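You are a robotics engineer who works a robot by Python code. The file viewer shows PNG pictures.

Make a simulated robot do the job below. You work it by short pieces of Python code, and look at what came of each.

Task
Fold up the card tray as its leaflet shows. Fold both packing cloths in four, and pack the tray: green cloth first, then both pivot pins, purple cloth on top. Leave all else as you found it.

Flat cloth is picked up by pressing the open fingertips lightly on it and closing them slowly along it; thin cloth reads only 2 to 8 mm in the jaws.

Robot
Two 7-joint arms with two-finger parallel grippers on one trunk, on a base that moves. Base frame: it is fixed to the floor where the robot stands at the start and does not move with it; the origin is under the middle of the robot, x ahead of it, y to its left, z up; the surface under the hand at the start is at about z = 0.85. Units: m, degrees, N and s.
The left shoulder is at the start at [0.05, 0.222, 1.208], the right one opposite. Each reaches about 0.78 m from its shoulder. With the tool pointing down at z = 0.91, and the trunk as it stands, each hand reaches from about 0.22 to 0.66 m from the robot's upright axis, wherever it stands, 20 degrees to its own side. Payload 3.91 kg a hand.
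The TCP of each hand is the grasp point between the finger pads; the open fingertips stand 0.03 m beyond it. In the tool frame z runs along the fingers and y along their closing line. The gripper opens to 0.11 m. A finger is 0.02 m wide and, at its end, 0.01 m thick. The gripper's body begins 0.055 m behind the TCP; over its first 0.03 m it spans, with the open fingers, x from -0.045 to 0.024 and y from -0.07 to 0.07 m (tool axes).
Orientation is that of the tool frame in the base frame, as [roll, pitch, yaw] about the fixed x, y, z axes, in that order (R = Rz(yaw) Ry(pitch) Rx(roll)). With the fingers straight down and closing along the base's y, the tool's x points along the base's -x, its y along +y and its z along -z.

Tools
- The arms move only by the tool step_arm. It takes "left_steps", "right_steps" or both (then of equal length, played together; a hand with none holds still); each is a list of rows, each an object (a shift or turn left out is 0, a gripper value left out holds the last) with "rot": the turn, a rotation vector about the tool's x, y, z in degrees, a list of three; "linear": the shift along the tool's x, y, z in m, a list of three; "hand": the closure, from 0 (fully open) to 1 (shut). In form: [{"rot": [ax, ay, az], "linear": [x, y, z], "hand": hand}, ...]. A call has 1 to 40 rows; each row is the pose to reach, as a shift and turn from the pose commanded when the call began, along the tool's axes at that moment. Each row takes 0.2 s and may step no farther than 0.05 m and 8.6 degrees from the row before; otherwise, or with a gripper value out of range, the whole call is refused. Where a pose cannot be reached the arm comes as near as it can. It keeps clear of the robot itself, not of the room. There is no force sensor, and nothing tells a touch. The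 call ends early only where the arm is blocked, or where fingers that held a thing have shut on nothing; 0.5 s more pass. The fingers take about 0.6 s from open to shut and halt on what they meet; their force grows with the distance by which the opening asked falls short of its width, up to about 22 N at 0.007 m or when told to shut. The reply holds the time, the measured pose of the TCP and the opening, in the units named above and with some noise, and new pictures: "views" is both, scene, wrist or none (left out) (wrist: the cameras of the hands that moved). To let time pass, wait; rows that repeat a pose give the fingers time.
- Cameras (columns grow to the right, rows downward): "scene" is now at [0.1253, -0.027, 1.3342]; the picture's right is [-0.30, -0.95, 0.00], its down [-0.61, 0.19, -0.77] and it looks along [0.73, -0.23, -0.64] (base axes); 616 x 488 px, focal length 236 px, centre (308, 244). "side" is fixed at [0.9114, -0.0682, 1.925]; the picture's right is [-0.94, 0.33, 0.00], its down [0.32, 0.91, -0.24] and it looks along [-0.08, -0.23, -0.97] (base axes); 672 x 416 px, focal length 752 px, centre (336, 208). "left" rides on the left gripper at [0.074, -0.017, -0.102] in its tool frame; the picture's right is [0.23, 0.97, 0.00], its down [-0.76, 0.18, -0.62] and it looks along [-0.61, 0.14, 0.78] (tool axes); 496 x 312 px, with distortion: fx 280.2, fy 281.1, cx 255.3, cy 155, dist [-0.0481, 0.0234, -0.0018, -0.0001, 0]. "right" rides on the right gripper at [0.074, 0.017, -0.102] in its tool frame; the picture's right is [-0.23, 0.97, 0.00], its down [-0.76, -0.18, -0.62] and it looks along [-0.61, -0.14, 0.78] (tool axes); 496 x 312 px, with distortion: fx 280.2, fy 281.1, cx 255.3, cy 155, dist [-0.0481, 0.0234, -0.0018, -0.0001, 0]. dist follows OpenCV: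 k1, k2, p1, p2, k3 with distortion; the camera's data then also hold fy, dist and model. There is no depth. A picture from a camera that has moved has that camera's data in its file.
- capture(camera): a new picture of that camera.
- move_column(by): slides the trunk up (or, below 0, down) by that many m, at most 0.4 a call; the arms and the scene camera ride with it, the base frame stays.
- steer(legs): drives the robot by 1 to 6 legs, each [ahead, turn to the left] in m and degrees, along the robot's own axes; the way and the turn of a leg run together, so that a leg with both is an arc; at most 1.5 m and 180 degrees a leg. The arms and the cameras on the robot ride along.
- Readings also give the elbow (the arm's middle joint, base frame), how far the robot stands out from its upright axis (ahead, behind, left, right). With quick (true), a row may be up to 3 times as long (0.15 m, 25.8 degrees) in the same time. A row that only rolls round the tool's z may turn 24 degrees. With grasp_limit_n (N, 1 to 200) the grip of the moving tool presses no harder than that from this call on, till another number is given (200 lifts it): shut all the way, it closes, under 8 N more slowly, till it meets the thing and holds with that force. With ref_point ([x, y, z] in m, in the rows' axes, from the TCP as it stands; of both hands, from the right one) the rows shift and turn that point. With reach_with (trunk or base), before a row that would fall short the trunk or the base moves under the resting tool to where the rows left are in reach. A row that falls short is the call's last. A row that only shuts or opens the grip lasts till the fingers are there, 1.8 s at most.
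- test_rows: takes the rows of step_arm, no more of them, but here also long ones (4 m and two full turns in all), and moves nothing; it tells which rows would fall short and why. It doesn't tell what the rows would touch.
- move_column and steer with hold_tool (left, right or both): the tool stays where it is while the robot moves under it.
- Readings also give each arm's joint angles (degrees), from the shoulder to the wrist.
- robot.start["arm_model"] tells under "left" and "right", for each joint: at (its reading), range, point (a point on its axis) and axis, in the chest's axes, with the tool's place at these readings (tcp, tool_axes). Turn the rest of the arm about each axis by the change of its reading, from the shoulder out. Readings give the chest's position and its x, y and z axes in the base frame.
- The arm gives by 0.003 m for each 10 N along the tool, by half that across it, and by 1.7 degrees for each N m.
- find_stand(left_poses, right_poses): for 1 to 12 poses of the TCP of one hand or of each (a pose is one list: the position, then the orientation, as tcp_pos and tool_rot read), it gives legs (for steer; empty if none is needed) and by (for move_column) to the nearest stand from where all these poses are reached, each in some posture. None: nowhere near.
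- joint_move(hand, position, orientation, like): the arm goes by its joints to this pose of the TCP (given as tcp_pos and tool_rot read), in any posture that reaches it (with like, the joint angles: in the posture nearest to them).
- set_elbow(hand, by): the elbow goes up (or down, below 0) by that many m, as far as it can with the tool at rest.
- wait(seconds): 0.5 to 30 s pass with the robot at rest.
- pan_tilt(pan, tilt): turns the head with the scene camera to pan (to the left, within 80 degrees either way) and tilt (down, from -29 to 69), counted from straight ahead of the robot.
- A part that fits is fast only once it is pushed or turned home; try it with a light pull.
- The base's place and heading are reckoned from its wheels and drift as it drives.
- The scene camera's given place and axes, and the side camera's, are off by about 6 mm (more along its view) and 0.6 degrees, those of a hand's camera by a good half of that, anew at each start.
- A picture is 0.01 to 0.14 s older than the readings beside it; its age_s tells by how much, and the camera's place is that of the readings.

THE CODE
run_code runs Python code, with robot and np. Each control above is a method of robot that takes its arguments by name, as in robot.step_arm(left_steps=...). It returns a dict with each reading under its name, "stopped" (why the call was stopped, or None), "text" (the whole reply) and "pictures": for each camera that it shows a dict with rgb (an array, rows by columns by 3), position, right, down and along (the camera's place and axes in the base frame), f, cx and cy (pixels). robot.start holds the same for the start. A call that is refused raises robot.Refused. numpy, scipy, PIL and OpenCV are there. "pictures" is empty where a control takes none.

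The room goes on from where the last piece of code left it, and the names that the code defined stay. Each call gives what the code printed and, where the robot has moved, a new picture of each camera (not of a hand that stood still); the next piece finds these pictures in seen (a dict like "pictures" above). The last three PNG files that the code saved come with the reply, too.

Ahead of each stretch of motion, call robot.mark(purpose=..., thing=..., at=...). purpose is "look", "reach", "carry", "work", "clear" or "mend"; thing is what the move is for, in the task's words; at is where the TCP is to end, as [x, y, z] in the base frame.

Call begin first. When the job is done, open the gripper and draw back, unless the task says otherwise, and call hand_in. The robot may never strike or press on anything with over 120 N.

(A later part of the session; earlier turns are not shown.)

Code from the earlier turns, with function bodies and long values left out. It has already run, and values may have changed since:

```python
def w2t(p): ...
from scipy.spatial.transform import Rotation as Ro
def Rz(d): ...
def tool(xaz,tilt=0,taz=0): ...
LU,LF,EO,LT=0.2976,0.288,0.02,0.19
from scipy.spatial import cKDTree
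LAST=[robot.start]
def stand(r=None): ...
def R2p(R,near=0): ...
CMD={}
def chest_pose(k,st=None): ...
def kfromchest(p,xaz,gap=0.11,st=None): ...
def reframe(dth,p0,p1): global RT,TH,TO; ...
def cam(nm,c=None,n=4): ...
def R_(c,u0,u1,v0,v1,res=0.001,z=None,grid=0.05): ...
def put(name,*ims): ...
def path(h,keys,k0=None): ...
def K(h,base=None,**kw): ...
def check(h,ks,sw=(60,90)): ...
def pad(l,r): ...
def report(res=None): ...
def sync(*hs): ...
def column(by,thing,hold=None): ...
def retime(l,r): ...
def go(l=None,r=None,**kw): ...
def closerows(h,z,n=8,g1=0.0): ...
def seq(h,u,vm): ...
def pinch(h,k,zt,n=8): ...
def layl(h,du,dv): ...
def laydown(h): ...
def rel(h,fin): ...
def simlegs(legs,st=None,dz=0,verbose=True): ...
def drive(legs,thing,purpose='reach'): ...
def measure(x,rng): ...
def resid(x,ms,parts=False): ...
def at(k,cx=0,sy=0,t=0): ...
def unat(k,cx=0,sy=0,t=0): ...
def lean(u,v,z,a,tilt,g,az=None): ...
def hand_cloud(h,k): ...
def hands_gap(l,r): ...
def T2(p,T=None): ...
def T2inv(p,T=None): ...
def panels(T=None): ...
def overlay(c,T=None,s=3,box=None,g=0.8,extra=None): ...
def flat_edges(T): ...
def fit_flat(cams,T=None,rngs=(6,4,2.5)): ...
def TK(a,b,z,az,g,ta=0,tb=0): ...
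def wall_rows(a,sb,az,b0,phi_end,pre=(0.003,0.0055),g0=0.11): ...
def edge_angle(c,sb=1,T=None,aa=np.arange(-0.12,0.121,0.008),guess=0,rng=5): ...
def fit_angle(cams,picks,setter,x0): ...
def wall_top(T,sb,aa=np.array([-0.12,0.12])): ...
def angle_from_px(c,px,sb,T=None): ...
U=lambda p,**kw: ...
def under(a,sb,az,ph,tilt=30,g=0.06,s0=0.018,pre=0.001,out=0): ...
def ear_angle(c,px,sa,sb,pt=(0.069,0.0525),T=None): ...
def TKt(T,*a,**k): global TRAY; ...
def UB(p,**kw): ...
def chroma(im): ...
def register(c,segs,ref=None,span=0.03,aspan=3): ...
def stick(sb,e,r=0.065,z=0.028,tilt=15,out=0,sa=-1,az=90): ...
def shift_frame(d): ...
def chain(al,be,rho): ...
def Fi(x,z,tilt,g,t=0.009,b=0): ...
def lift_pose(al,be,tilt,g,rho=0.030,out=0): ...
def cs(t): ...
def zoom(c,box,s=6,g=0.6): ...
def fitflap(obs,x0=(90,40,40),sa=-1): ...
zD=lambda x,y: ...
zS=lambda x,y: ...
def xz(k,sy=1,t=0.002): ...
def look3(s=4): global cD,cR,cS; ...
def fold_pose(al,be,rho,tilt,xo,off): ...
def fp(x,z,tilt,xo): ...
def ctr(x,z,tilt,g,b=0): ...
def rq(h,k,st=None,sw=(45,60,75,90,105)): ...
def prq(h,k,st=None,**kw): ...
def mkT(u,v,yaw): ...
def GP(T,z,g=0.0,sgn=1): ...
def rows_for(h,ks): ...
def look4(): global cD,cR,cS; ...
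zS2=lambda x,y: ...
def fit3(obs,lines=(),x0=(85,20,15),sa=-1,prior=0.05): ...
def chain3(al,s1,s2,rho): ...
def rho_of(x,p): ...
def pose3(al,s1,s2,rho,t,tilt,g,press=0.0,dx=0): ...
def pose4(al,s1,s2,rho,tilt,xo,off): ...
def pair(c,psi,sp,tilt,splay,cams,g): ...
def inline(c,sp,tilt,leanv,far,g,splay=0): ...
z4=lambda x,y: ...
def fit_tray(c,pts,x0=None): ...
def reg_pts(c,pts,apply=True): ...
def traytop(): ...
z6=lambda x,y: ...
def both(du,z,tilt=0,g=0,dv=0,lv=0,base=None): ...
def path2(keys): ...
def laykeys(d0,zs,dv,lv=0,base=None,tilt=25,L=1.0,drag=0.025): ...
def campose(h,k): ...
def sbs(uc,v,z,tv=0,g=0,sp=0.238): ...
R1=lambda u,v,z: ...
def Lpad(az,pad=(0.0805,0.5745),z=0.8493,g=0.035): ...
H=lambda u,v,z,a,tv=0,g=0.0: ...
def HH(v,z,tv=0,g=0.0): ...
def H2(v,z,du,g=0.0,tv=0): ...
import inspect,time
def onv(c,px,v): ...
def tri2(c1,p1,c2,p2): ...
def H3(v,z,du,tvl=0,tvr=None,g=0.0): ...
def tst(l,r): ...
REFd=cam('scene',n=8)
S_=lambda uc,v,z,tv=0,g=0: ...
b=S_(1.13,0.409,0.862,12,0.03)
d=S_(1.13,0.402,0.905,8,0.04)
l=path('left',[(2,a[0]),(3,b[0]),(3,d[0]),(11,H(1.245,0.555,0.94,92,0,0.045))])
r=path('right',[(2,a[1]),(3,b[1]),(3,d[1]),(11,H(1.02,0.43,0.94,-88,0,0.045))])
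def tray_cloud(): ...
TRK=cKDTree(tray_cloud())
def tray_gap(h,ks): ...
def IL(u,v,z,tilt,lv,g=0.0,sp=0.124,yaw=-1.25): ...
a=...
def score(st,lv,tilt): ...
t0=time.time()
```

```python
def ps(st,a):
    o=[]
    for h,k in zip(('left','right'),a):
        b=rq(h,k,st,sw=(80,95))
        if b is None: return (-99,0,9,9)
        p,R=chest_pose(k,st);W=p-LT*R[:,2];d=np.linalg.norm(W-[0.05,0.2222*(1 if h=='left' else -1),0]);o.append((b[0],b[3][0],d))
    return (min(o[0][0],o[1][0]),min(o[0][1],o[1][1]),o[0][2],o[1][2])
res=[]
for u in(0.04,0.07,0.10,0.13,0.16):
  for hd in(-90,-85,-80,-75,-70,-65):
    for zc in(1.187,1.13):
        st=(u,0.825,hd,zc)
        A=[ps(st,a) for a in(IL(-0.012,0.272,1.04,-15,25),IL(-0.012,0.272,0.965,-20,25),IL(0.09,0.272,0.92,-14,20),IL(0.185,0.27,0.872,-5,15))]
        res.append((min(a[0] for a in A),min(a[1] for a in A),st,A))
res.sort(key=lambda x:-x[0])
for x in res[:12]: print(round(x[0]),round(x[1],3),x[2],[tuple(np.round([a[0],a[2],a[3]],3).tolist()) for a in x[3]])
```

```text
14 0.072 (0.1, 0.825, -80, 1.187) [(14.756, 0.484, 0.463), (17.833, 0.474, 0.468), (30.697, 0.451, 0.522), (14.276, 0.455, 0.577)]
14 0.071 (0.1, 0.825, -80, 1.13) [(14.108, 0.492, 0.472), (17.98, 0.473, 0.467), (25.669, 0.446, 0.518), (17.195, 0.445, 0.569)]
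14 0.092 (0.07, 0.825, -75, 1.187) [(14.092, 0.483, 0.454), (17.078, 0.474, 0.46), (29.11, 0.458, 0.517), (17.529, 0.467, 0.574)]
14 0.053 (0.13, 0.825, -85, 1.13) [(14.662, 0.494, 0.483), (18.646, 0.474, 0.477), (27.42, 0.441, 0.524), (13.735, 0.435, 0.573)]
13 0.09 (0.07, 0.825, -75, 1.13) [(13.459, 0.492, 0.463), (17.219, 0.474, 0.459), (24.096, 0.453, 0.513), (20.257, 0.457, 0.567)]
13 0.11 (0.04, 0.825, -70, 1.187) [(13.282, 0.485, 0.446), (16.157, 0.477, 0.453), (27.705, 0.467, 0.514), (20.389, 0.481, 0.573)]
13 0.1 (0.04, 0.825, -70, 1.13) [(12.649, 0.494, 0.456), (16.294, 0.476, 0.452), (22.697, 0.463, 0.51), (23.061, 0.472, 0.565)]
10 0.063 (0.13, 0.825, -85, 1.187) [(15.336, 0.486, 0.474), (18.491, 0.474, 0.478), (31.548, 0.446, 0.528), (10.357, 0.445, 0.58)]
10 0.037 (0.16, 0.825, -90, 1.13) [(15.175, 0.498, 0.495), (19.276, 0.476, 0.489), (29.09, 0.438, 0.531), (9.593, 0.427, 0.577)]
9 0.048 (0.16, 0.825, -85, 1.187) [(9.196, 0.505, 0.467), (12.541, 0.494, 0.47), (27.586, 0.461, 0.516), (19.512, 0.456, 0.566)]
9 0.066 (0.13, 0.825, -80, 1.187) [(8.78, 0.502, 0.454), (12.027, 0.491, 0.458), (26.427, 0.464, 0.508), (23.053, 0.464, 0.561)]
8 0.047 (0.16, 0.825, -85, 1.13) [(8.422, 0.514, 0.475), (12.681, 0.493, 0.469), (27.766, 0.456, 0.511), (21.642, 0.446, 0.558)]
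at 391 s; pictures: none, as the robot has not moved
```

```python
g0=0.056
KL0=H(1.120,0.551,0.8505,91.5,0,g0);KR0=H(1.123,0.428,0.8505,-88.5,0,g0)
l=path('left',[(5,K('left',KL0,du=0.008,z=0.89)),(2,K('left',KL0,z=0.864)),(2,KL0)])
r=path('right',[(5,K('right',KR0,du=-0.008,z=0.89)),(2,K('right',KR0,z=0.864)),(2,KR0)])
l=np.vstack([l,[K('left',KL0,g=g0*(1-i/10)) for i in range(1,11)]]);r=np.vstack([r,[K('right',KR0,g=g0*(1-i/10)) for i in range(1,11)]])
if tst(l,r):
    go(l,r,purpose=('reach','green cloth'))
    c=cam('scene',n=4);cr=cam('right',n=3);cl=cam('left',n=3)
    put('c.png',zoom(cl,(0,0,496,260),2,0.7),zoom(cr,(0,0,496,260),2,0.7))
```

```text
gap 0.031
left: stand 0.204 wall 0.462 chest 0.056 jointmargin 7 step 0.035/0.1 n=19
right: stand 0.050 wall 0.345 chest 0.159 jointmargin 28 step 0.029/0.1 n=19
every row is in reach
  l [1.1194 0.5511 0.8524] [91.3 -0.2 -0.2] gap 0.0035 err mm [-0.6  0.1  1.9] [-0.2 -0.2 -0.2] q [  91   12 -116  118 -102   66  -70]
  r [1.1236 0.4287 0.8526] [-88.2   0.4   0. ] gap 0.009 err mm [0.6 0.7 2.1] [0.3 0.4 0. ] q [  89    8 -111   90  -91   68   78]
at 397 s; pictures: scene, right, left, side, c.png
```

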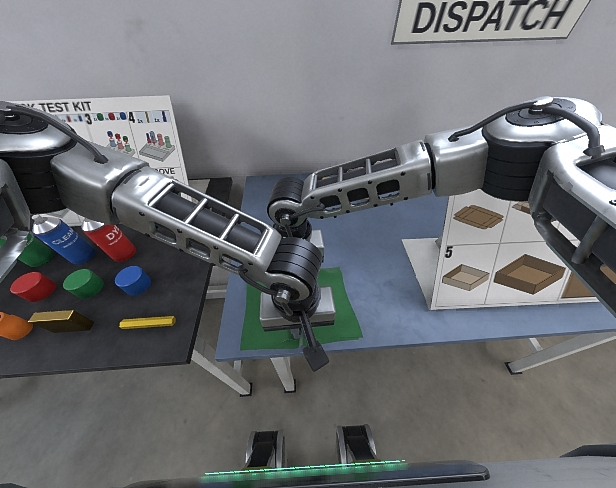

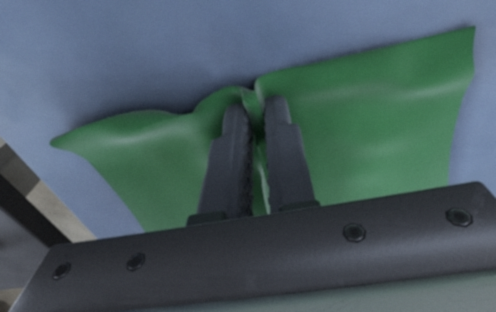

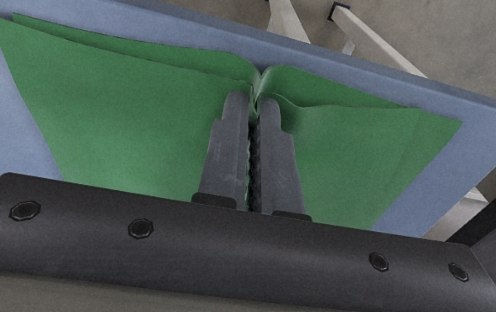

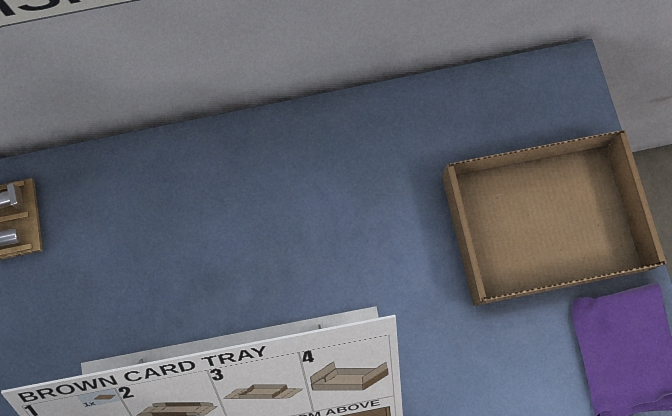

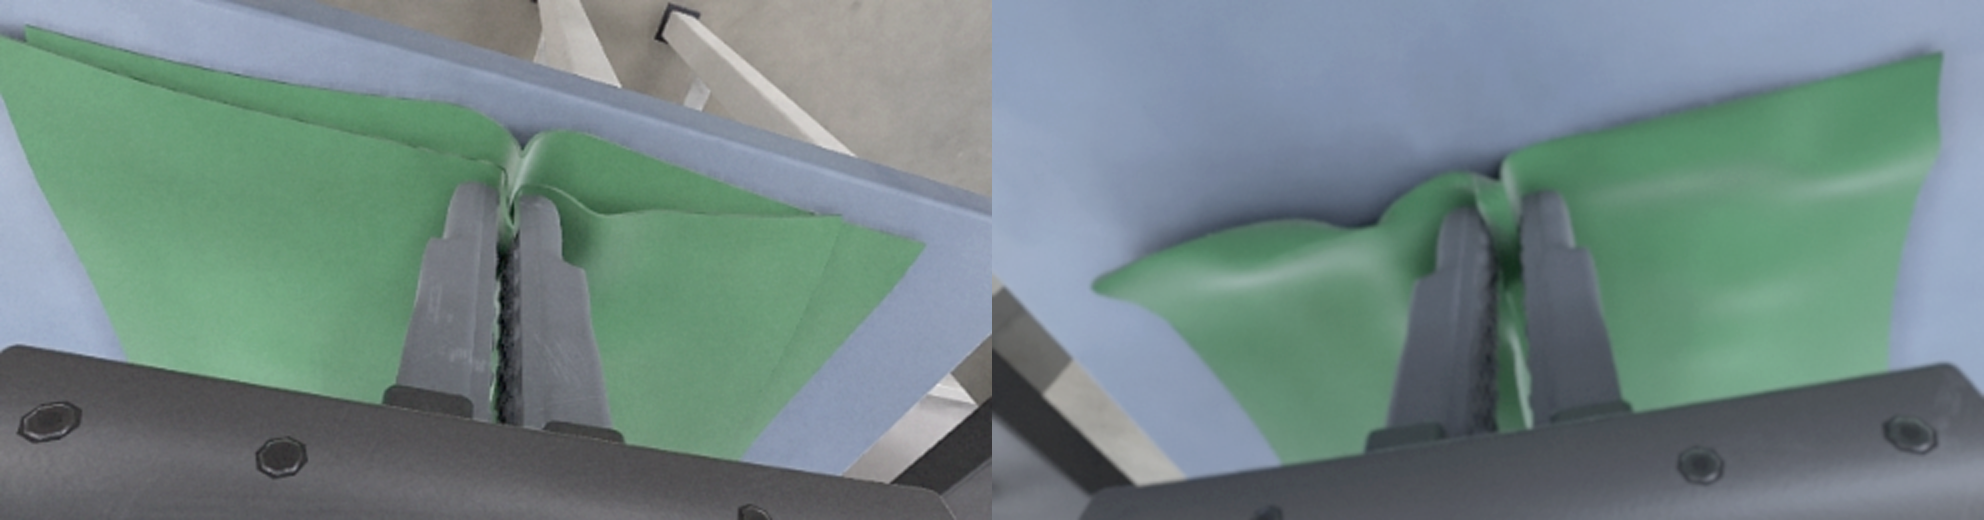

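```python
l,r=path2([(3,both(0.0,0.905)),(3,both(0.0,0.985,dv=-0.008)),(3,both(0.0,1.04,dv=-0.016,lv=0))])
if tst(l,r):
    go(l,r,purpose=('work','green cloth'))
    time.sleep(1)
    c=cam('scene',n=4);cr=cam('right',n=3);cl=cam('left',n=3)
    put('c.png',zoom(cl,(100,0,400,220),3,0.7),zoom(cr,(100,0,400,220),3,0.7))
    print(w2t(LAST[0]['left_elbow']),w2t(LAST[0]['right_elbow']))
    for a in(0.2,0.28,0.34):
        e=simlegs([[-a,-89]]);e2=simlegs([[1.0,0]],st=tuple(e))
```

```text
gap 0.033
left: stand 0.206 wall 0.459 chest 0.062 jointmargin 19 step 0.029/0.0 n=9
right: stand 0.051 wall 0.329 chest 0.160 jointmargin 19 step 0.029/0.0 n=9
every row is in reach
  l [1.1199 0.5349 1.0401] [91.2 -0.1 -0.1] gap 0.0035 err mm [-0.1 -0.1  0.1] [-0.3 -0.1 -0.1] q [111  18 -95 118 -72  82 -80]
  r [1.1229 0.4124 1.0408] [-88.3   0.3  -0.1] gap 0.0038 err mm [-0.1  0.4  0.8] [ 0.2  0.3 -0.1] q [107  11 -98  89 -73  86  73]
[1.4057 0.5083 1.292 ] [0.8488 0.5065 1.273 ]
 -> [   1.245    0.961 -180.027    1.19 ]
stand 0.088 wall 0.330 leg 0.334 top 0.255
 -> [   0.245    0.962 -180.027    1.19 ]
stand 0.289 wall 0.628 leg 0.451 top 0.376
 -> [   1.297    1.012 -180.027    1.19 ]
stand 0.105 wall 0.332 leg 0.336 top 0.257
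 -> [   0.297    1.012 -180.027    1.19 ]
stand 0.332 wall 0.679 leg 0.502 top 0.427
 -> [   1.335    1.05  -180.027    1.19 ]
stand 0.116 wall 0.333 leg 0.337 top 0.258
 -> [   0.335    1.05  -180.027    1.19 ]
stand 0.365 wall 0.717 leg 0.540 top 0.465
at 400 s; pictures: scene, right, left, side, c.png
```

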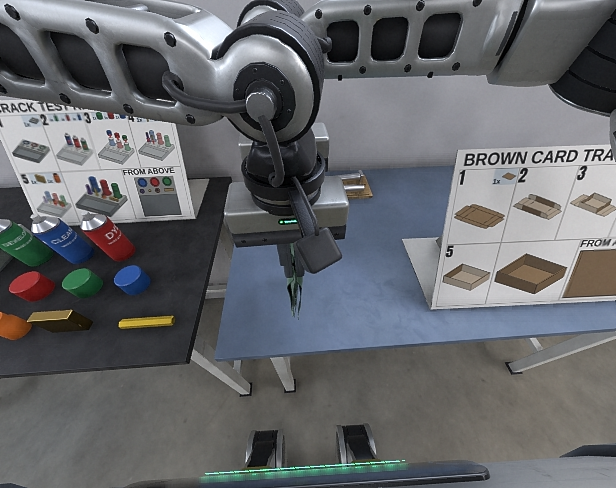

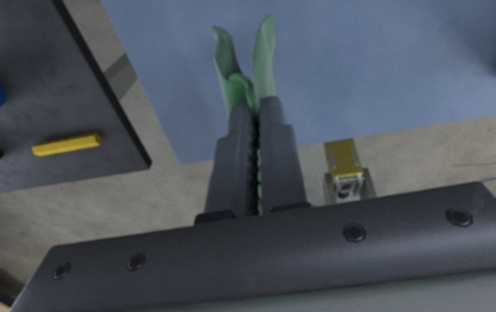

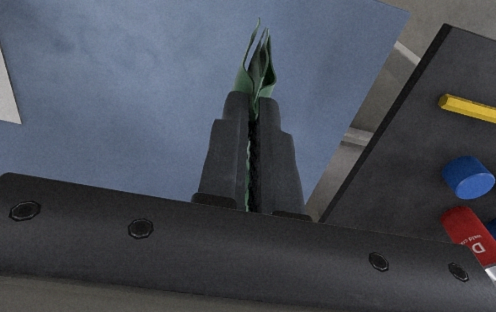

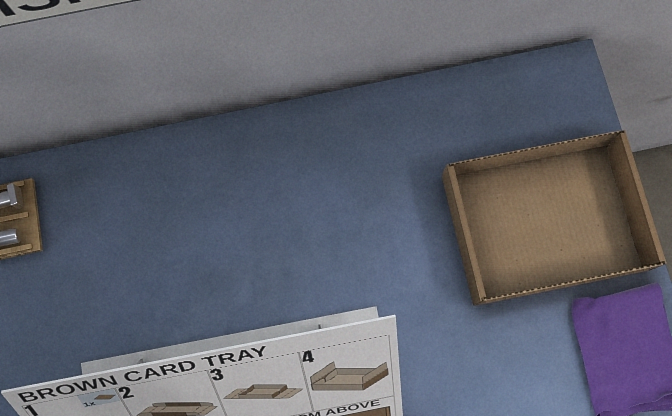

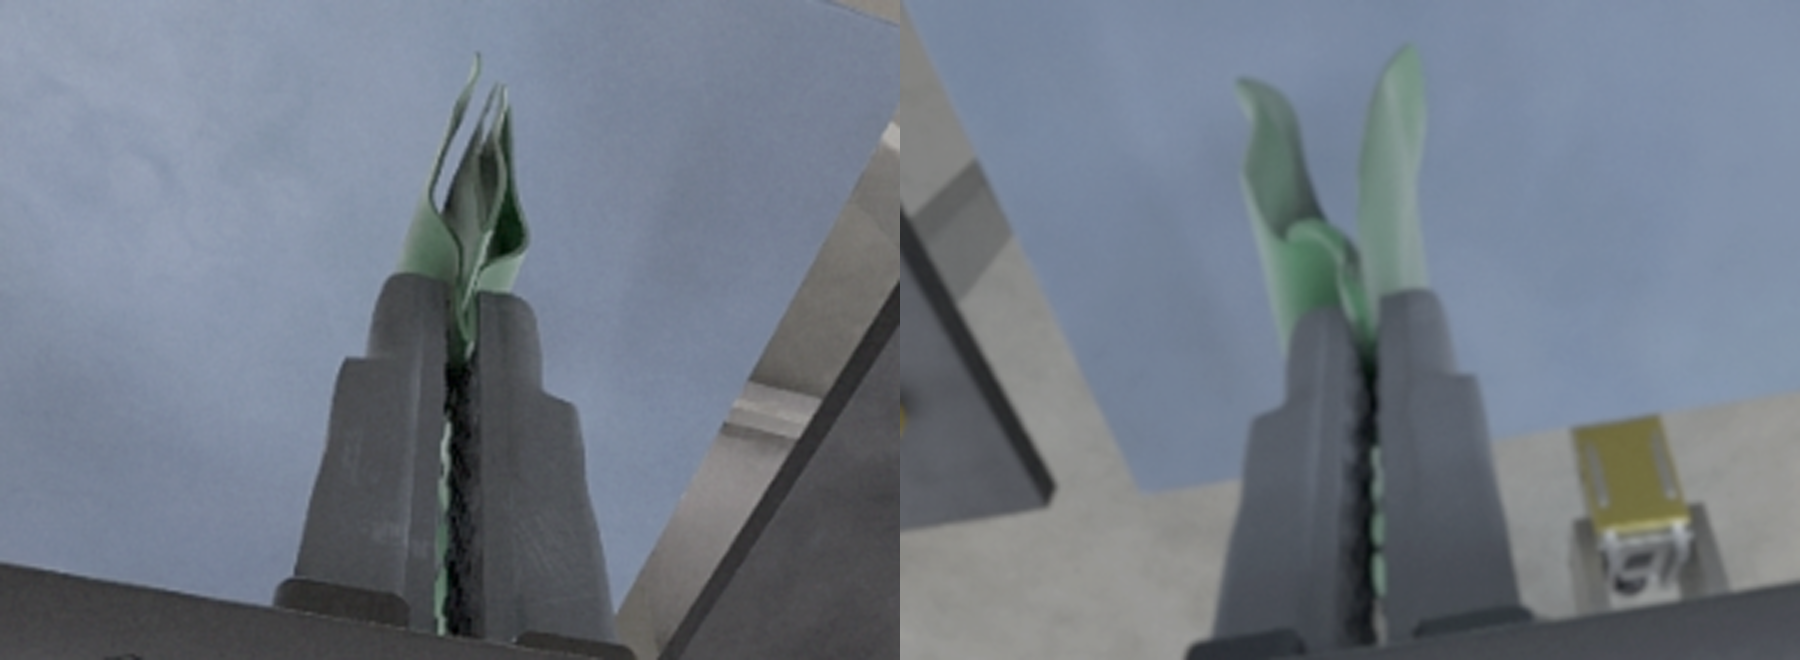

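```python
drive([[-0.24,-89],[0.92,0]],'green cloth','carry')
c=cam('scene',n=6)
report()
put('b.png',R_(c,-0.3,0.5,0.1,0.9,0.001))
```

```text
stand 0.097 wall 0.331 leg 0.335 top 0.256
None [  0.35    1.007 178.273   1.19 ]
  l [0.0502 1.0069 1.04  ] [ 0.8 -0.1  0.1] gap 0.0035 err mm [0. 0. 0.] [0. 0. 0.] q [111  18 -95 118 -72  82 -79]
  r [-0.072   1.0046  1.0398] [-179.1    0.    -0.3] gap 0.0035 err mm [0. 0. 0.] [0. 0. 0.] q [107  11 -98  89 -73  86  74]
at 409 s; pictures: scene, right, left, side, b.png
```

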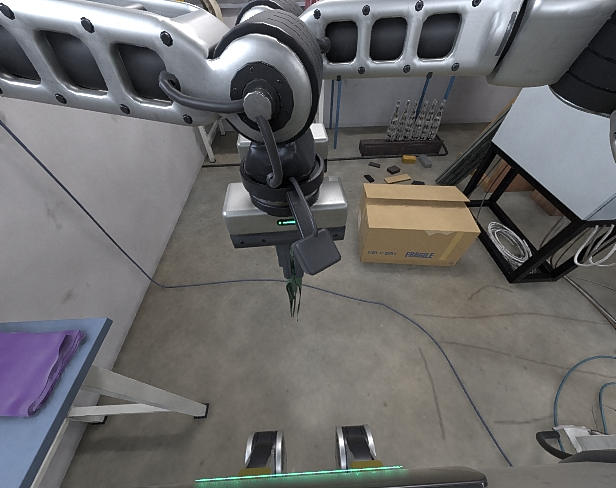

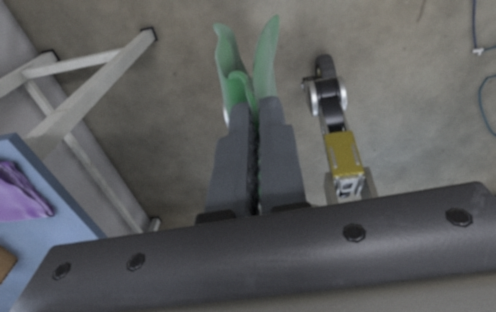

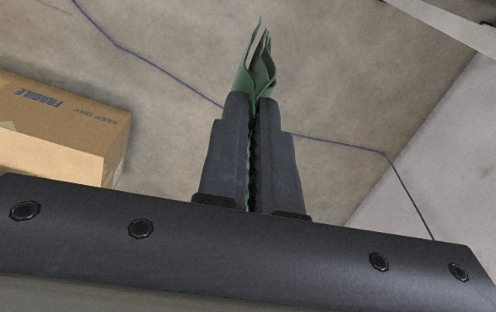

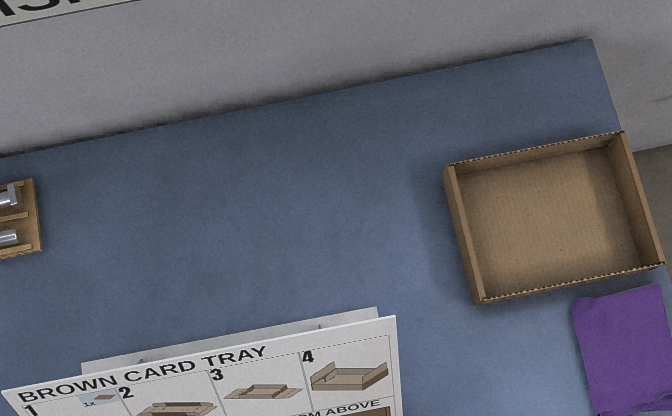

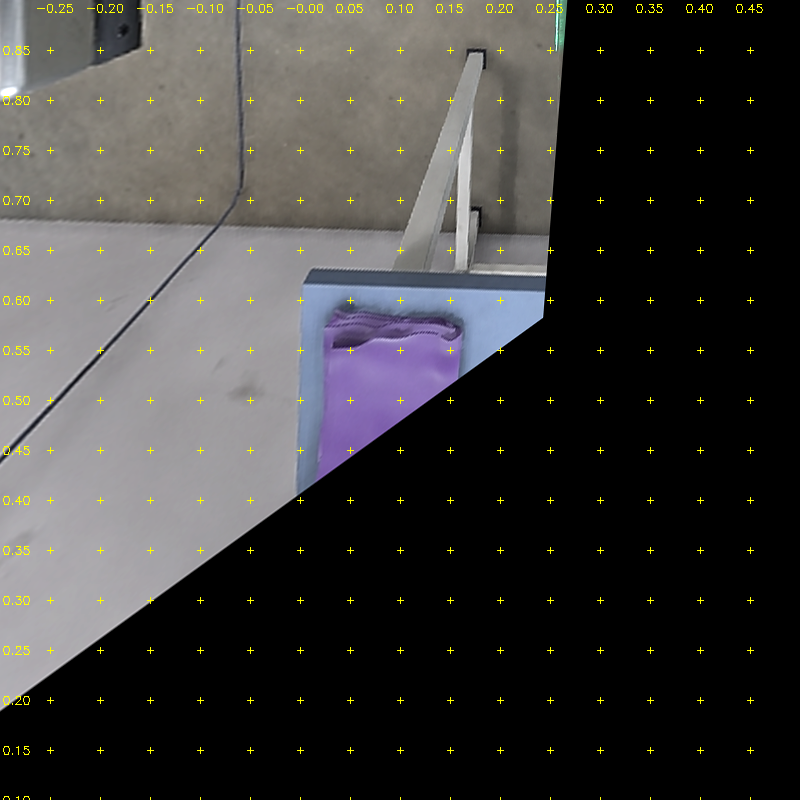

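```python
def refr(dth,p0,p1):
    reframe(dth,np.array(p0),np.array(p1))
    for h in CMD: CMD[h][3]+=dth
    sync();print(np.round(stand(),4))
def legs_to(goal):
    """straight, then an arc, to (u,v,heading)"""
    st=stand();T=(goal[2]-st[2]+180)%360-180;h=np.radians(st[2]);t=np.radians(T)
    A=np.array([[np.cos(h),(np.sin(h+t)-np.sin(h))/t],[np.sin(h),-(np.cos(h+t)-np.cos(h))/t]])
    x=np.linalg.solve(A,np.array(goal[:2])-st[:2]);return [[float(x[0]),0],[float(x[1]),float(T)]]
refr(1.7,[0.003,0.616],[0.010,0.585])
legs=legs_to((0.085,0.826,-78));print(legs)
drive(legs,'green cloth','carry')
c=cam('scene',n=8);report()
put('a.png',overlay(c,s=4,box=(200,130,480,360)))
put('b.png',R_(c,-0.1,0.5,-0.05,0.65,0.001))
```

```text
[  0.3454   0.9864 179.9734   1.1901]
[[0.13040557383667617, 0], [0.23653866228012235, 102.02658780672482]]
stand 0.177 wall 0.328 leg 0.316 top 0.241
None [  0.087   0.826 -75.827   1.19 ]
  l [0.1696 0.5374 1.0402] [107.1  -0.1  -0.1] gap 0.0035 err mm [0. 0. 0.] [0. 0. 0.] q [111  18 -95 118 -72  82 -79]
  r [0.2051 0.4207 1.0399] [-72.9   0.2   0.1] gap 0.0035 err mm [0. 0. 0.] [0. 0. 0.] q [107  11 -98  89 -73  86  73]
at 415 s; pictures: scene, right, left, side, a.png, b.png
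```

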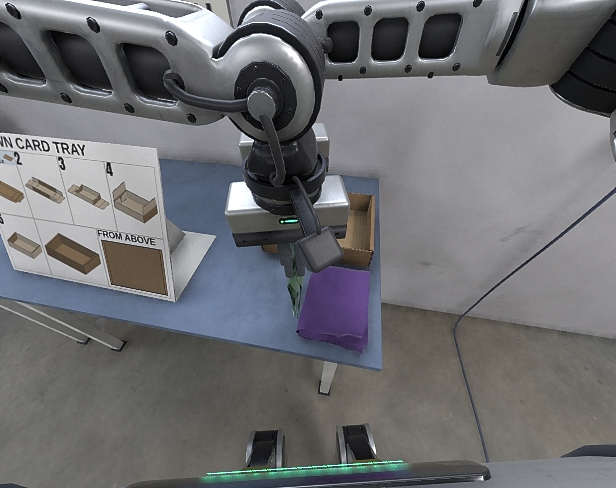

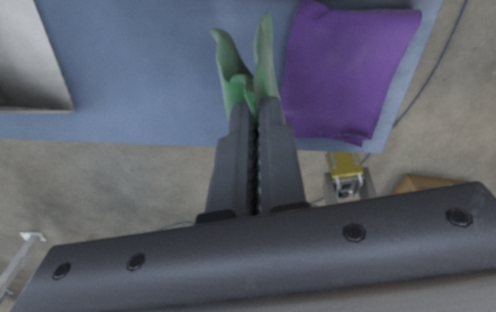

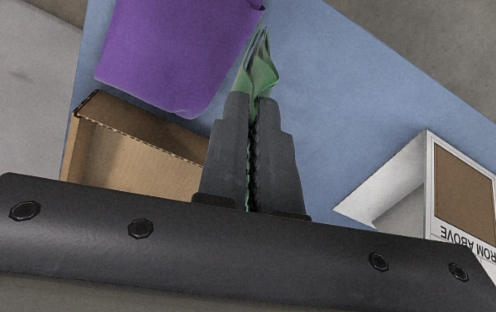

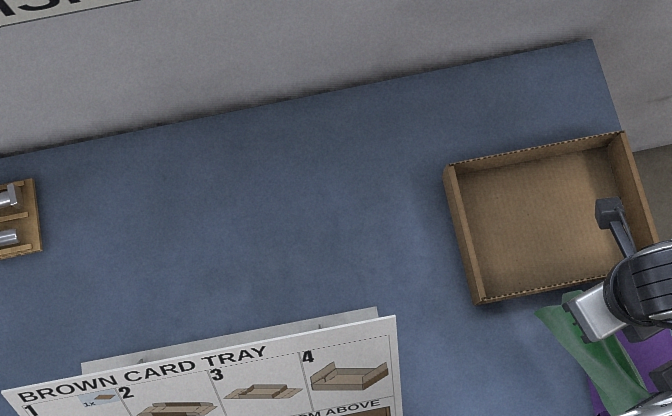

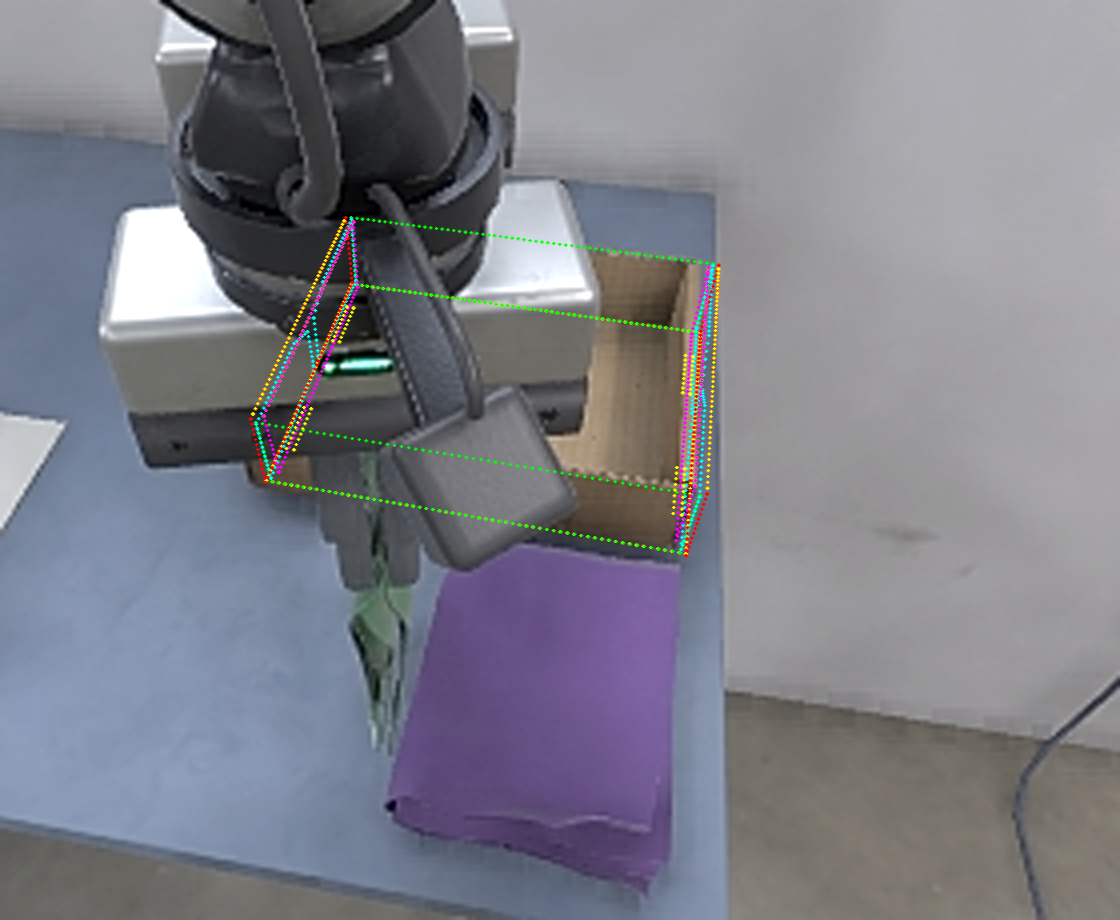

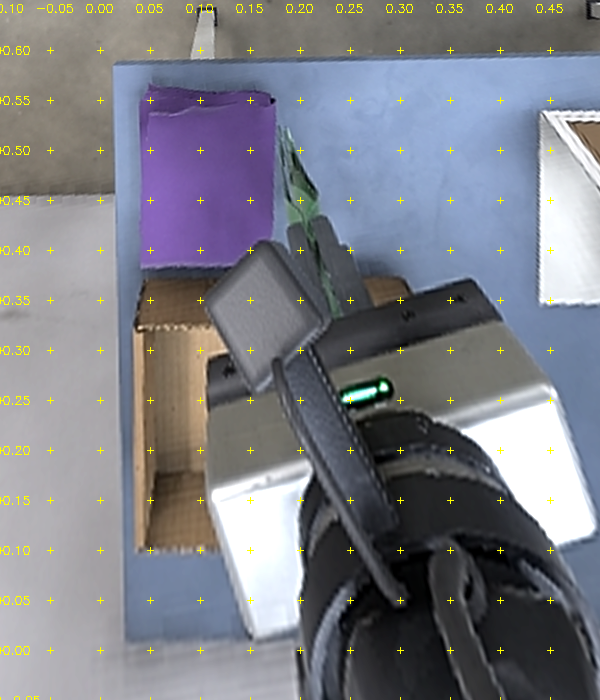

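```python
SEGT=[((0.011,0.02),(0.011,0.575)),((0.02,0.585),(0.45,0.585)),((0.428,0.34),(0.428,0.52)),((0.36,0.008),(0.6,0.008))]
x=register(c,SEGT,REFd);print(x)
refr(*x)
c=cam('scene',n=8)
x=register(c,SEGT,REFd,span=0.006,aspan=1.5)
put('a.png',overlay(c,s=4,box=(200,130,480,360)))
# check with the side camera: where the right hand's camera housing shows
cs_=cam('side',n=4);cl=cam('left',n=3)
put('b.png',overlay(cl,s=3,box=(0,0,496,312)))
```

```text
register [6.66 2.06 0.88] score 0.148
(np.float64(-0.883159640146334), array([0.2214, 0.3542]), array([0.2147, 0.3521]))
[  0.0876   0.826  -76.7097   1.1901]
register [-0.01 -0.01 -0.01] score 0.148
at 415 s; pictures: a.png, b.png
```

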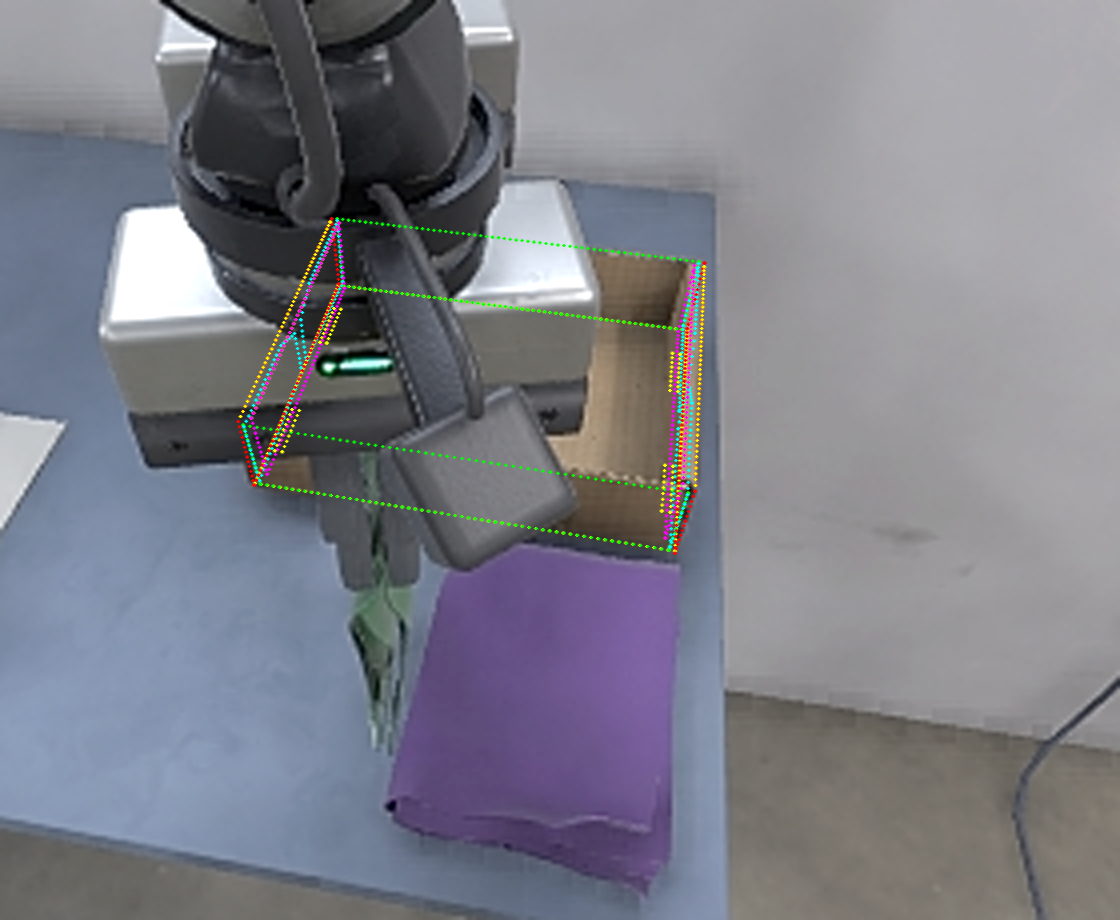

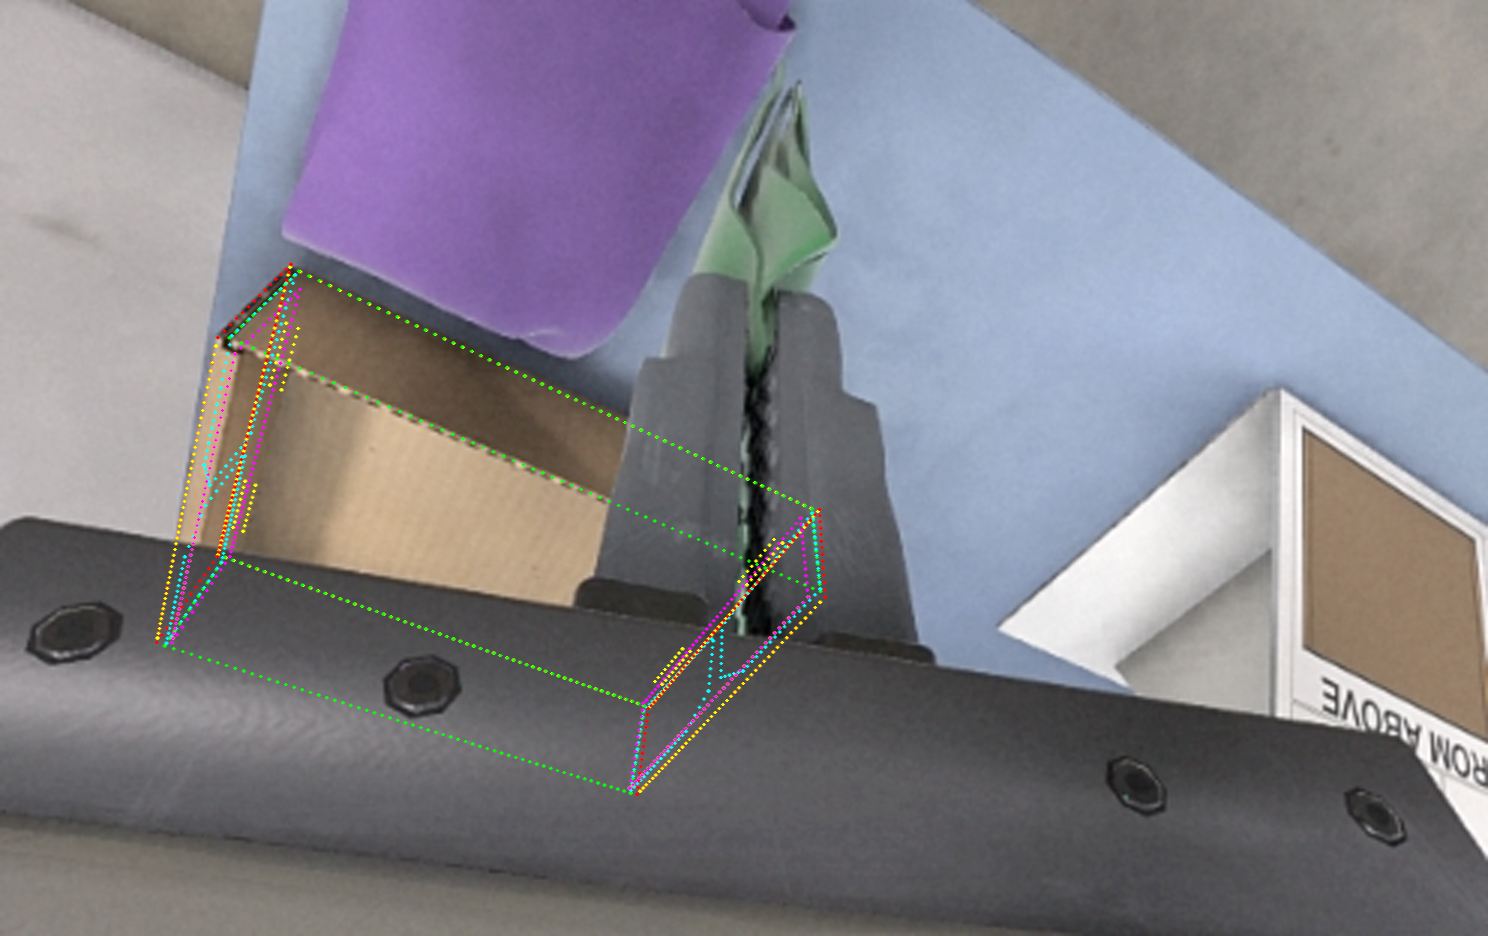

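```python
st=stand()
for nm,(u,z,tls) in dict(hang=(-0.005,1.035,(-5,-15)),low=(-0.005,0.97,(-10,-20)),mid=(0.09,0.92,(-5,-12)),fin=(0.175,0.87,(0,-8))).items():
    for tl in tls:
        print(nm,tl,[(lv,)+tuple(np.round(ps(st,IL(u,0.27,z,tl,lv,sp=0.122)),2).tolist()) for lv in(0,5,10,15)])
```

```text
hang -5 [(0, -12.26, 0.27, 0.58, 0.54), (5, -3.85, 0.24, 0.57, 0.52), (10, 0.41, 0.22, 0.55, 0.5), (15, 3.39, 0.21, 0.54, 0.48)]
hang -15 [(0, 1.07, 0.21, 0.57, 0.55), (5, 5.47, 0.2, 0.55, 0.53), (10, 8.59, 0.19, 0.53, 0.51), (15, 10.94, 0.18, 0.52, 0.49)]
low -10 [(0, -3.16, 0.22, 0.57, 0.54), (5, 1.73, 0.2, 0.56, 0.52), (10, 5.02, 0.19, 0.54, 0.5), (15, 7.44, 0.18, 0.52, 0.48)]
low -20 [(0, 5.92, 0.18, 0.56, 0.55), (5, 9.59, 0.17, 0.54, 0.53), (10, 12.3, 0.16, 0.52, 0.52), (15, 14.32, 0.15, 0.51, 0.5)]
mid -5 [(0, 13.74, 0.14, 0.54, 0.57), (5, 17.0, 0.13, 0.52, 0.55), (10, 19.64, 0.12, 0.51, 0.53), (15, 21.81, 0.12, 0.49, 0.52)]
mid -12 [(0, 18.44, 0.12, 0.53, 0.58), (5, 21.56, 0.12, 0.51, 0.56), (10, 24.11, 0.11, 0.5, 0.55), (15, 26.2, 0.11, 0.48, 0.53)]
fin 0 [(0, -99, 0, 9, 9), (5, 13.19, 0.1, 0.51, 0.59), (10, 22.46, 0.09, 0.49, 0.57), (15, 26.48, 0.09, 0.47, 0.56)]
fin -8 [(0, -99, 0, 9, 9), (5, -99, 0, 9, 9), (10, -99, 0, 9, 9), (15, 18.04, 0.08, 0.47, 0.57)]
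at 415 s; pictures: none, as the robot has not moved
```

```python
sp=float(np.linalg.norm(CMD['left'][:2]-CMD['right'][:2]));print(sp,CMD)
def fixaz(a): 
    for h,k in zip(('left','right'),a): k[3]+=360*round((CMD[h][3]-k[3])/360)
    return a
J=lambda u,v,z,tilt,lv,g=0.0,yaw=-1.25:fixaz(IL(u,v,z,tilt,lv,g,sp,yaw))
l,r=path2([(5,J(0.085,0.37,1.045,-9,6,yaw=7)),(5,J(-0.004,0.272,1.03,-15,11)),(3,J(-0.004,0.27,0.965,-18,11)),(3,J(0.06,0.27,0.942,-13,12)),(3,J(0.128,0.27,0.90,-7,13)),(4,J(0.188,0.269,0.868,-1,14))])
print(tray_gap('left',l),tray_gap('right',r))
if tst(l,r):
    go(l,r,purpose=('carry','green cloth'))
    c=cam('scene',n=4);cr=cam('right',n=3);cl=cam('left',n=3);cs_=cam('side',n=3)
    put('a.png',zoom(c,(230,160,410,300),6,0.6))
    put('c.png',zoom(cl,(0,0,496,312),2,0.7),zoom(cr,(0,0,496,312),2,0.7))
```

```text
0.12198399193763934 {'left': array([  0.1658,   0.5361,   1.0402, 106.1902,  -0.0682,  -0.1239,   0.    ]), 'right': array([  0.1995,   0.4189,   1.0399, -73.8097,   0.1921,   0.0558,   0.    ])}
0.018328675011083807 0.01900140378836687
gap 0.028
left: stand 0.088 wall 0.332 chest 0.082 jointmargin 10 step 0.035/3.6 n=23
right: stand 0.171 wall 0.154 chest 0.163 jointmargin 12 step 0.039/3.7 n=23
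every row is in reach
  l [0.1895 0.3294 0.8677] [ 89.   -1.4 -14. ] gap 0.0035 err mm [ 0.2 -0.6 -0.3] [ 0.2 -0.1 -0. ] q [  90    9 -111   80  -99   61 -118]
  r [0.1869 0.2083 0.8686] [-91.1  -1.4 -13.9] gap 0.0035 err mm [0.3 0.3 0.6] [ 0.1 -0.1  0.1] q [  84   -3 -107   36  -92   68   57]
at 420 s; pictures: scene, right, left, side, a.png, c.png
```

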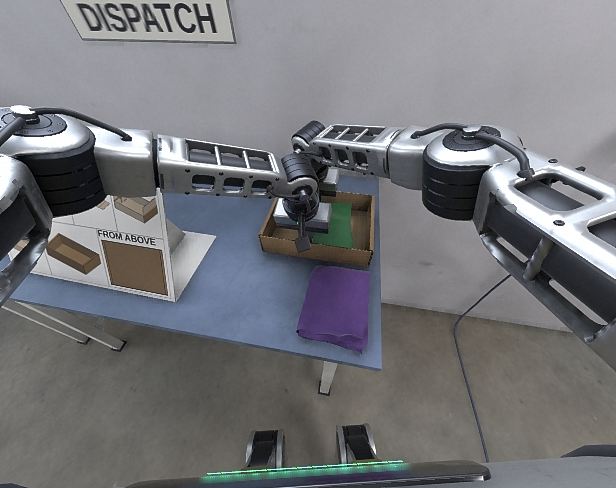

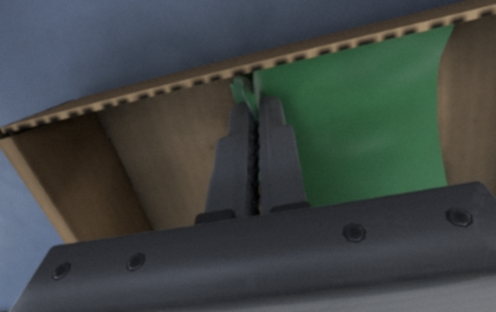

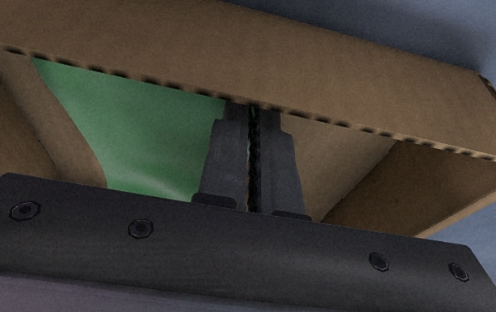

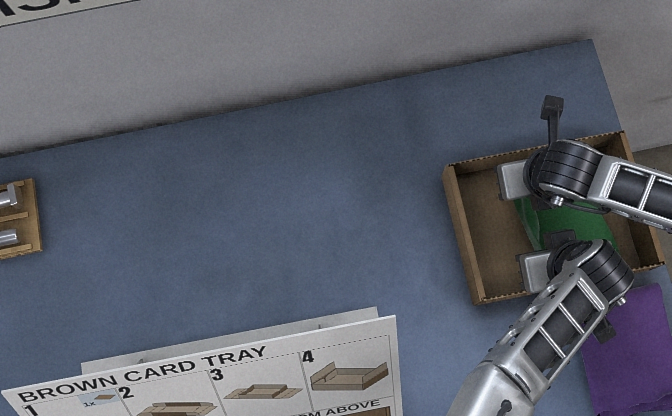

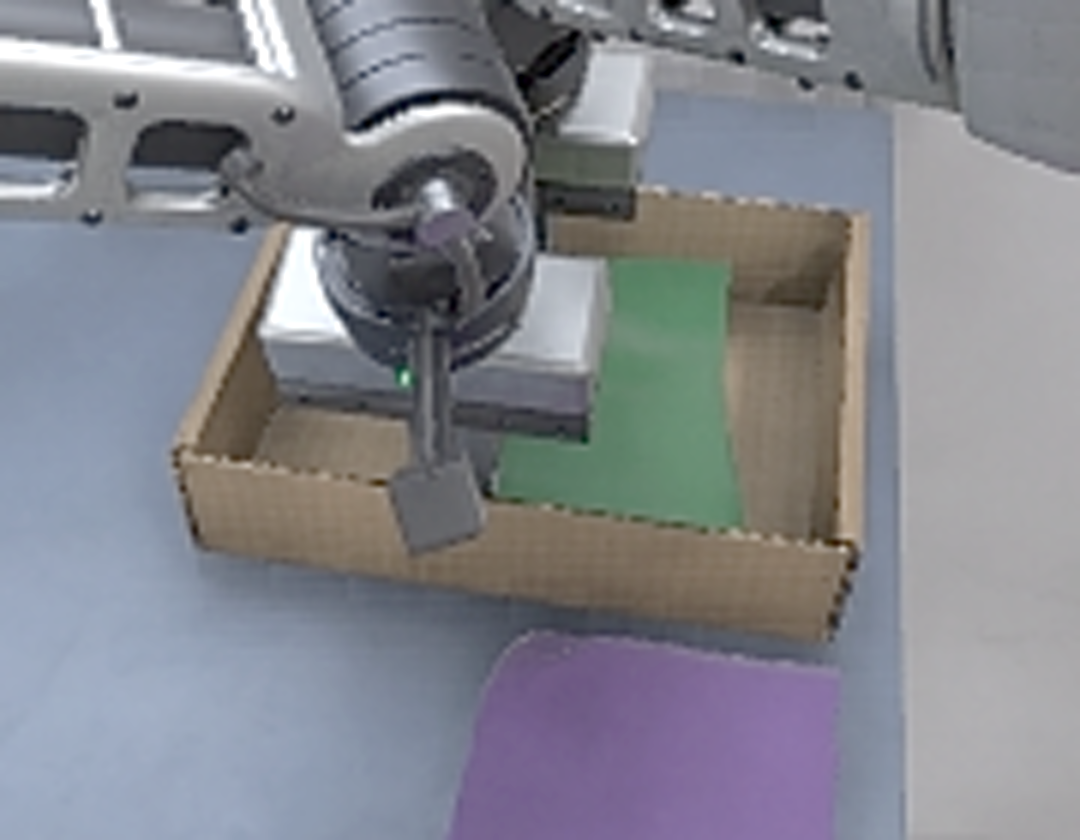

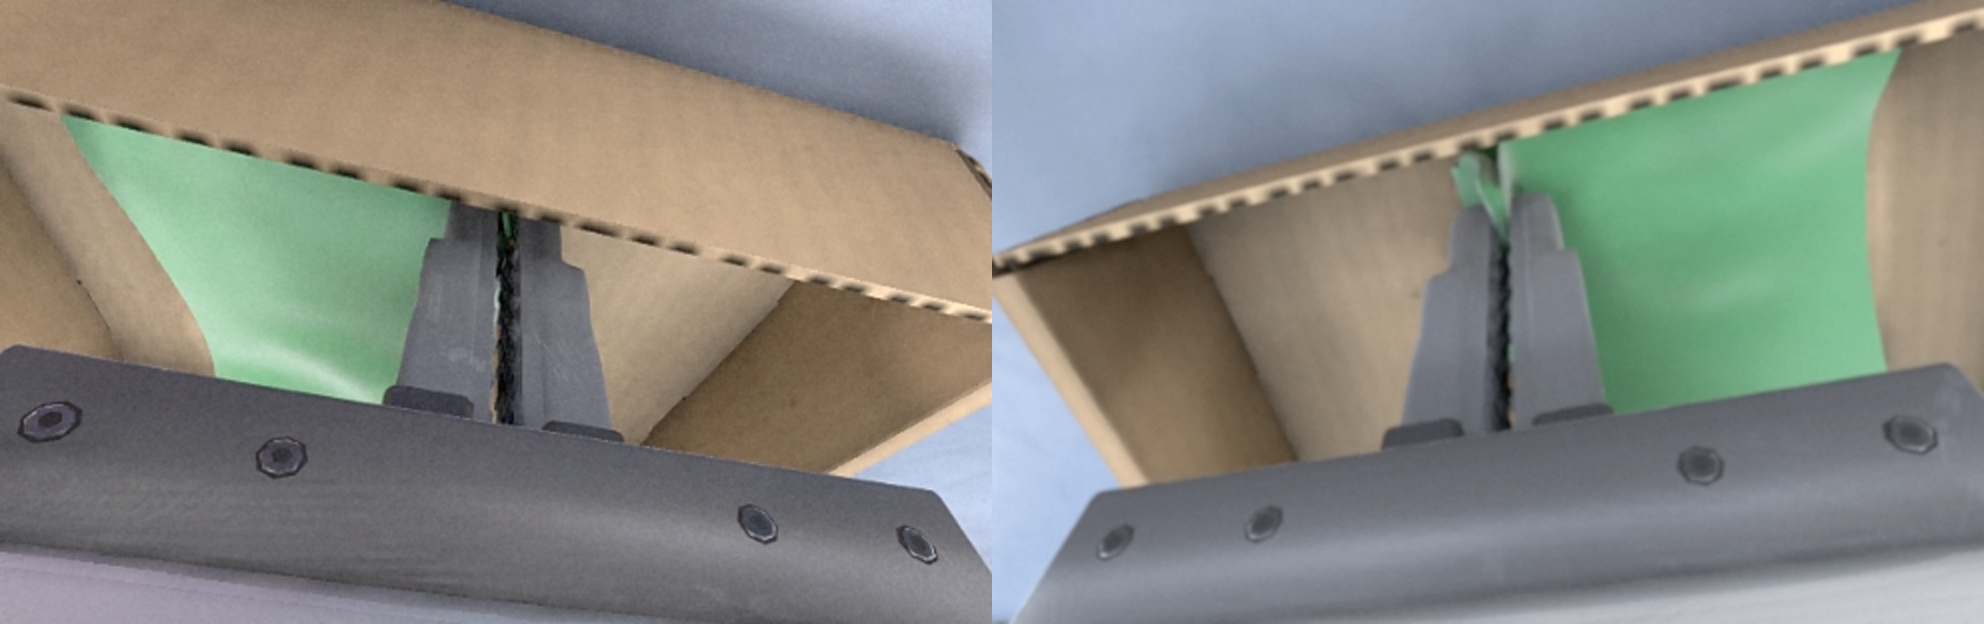

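```python
TL=kfromchest([0.34,0.19,1.0],-90,0.04);TR=kfromchest([0.34,-0.19,1.0],90,0.04);TL,TR=fixaz([TL,TR]);print(TL,TR)
a=J(0.206,0.272,0.868,3,14,0.045);b=J(0.224,0.274,0.881,8,15,0.045);d=J(0.205,0.292,0.955,5,13,0.045)
l=path('left',[(3,a[0]),(2,b[0]),(3,d[0]),(4,H(0.285,0.46,0.99,100,-6,0.04)),(10,TL)])
r=path('right',[(3,a[1]),(2,b[1]),(3,d[1]),(4,H(0.10,0.29,0.99,-82,-6,0.04)),(10,TR)])
print(tray_gap('left',l),tray_gap('right',r))
if tst(l,r):
    go(l,r,purpose=('clear','green cloth'))
    c=cam('scene',n=8);cs_=cam('side',n=8);REFe=c
    put('a.png',zoom(c,(230,160,410,300),6,0.6))
    put('b.png',R_(cs_,0.0,0.34,0.14,0.42,0.0004,0.86,0.02))
```

```text
[  0.3506   0.5385   1.     193.2903   0.       0.       0.04  ] [-0.0192  0.4511  1.     13.2903  0.      0.      0.04  ]
0.013492473634986712 0.02022521183100784
gap 0.026
left: stand 0.087 wall 0.338 chest 0.148 jointmargin 16 step 0.042/8.2 n=25
right: stand 0.188 wall 0.162 chest 0.148 jointmargin 16 step 0.035/8.2 n=25
every row is in reach
  l [0.3511 0.538  0.9996] [193.3   0.   -0.2] gap 0.0416 err mm [ 0.5 -0.4 -0.4] [-0.   0.  -0.2] q [ 116   54 -113  128  -79   80  -20]
  r [-0.0195  0.4507  0.9996] [13.2  0.1 -0.1] gap 0.0416 err mm [-0.2 -0.5 -0.4] [-0.1  0.1 -0.1] q [ 105   56 -101  128  -82   86  -19]
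at 425 s; pictures: scene, right, left, side, a.png, b.png
```

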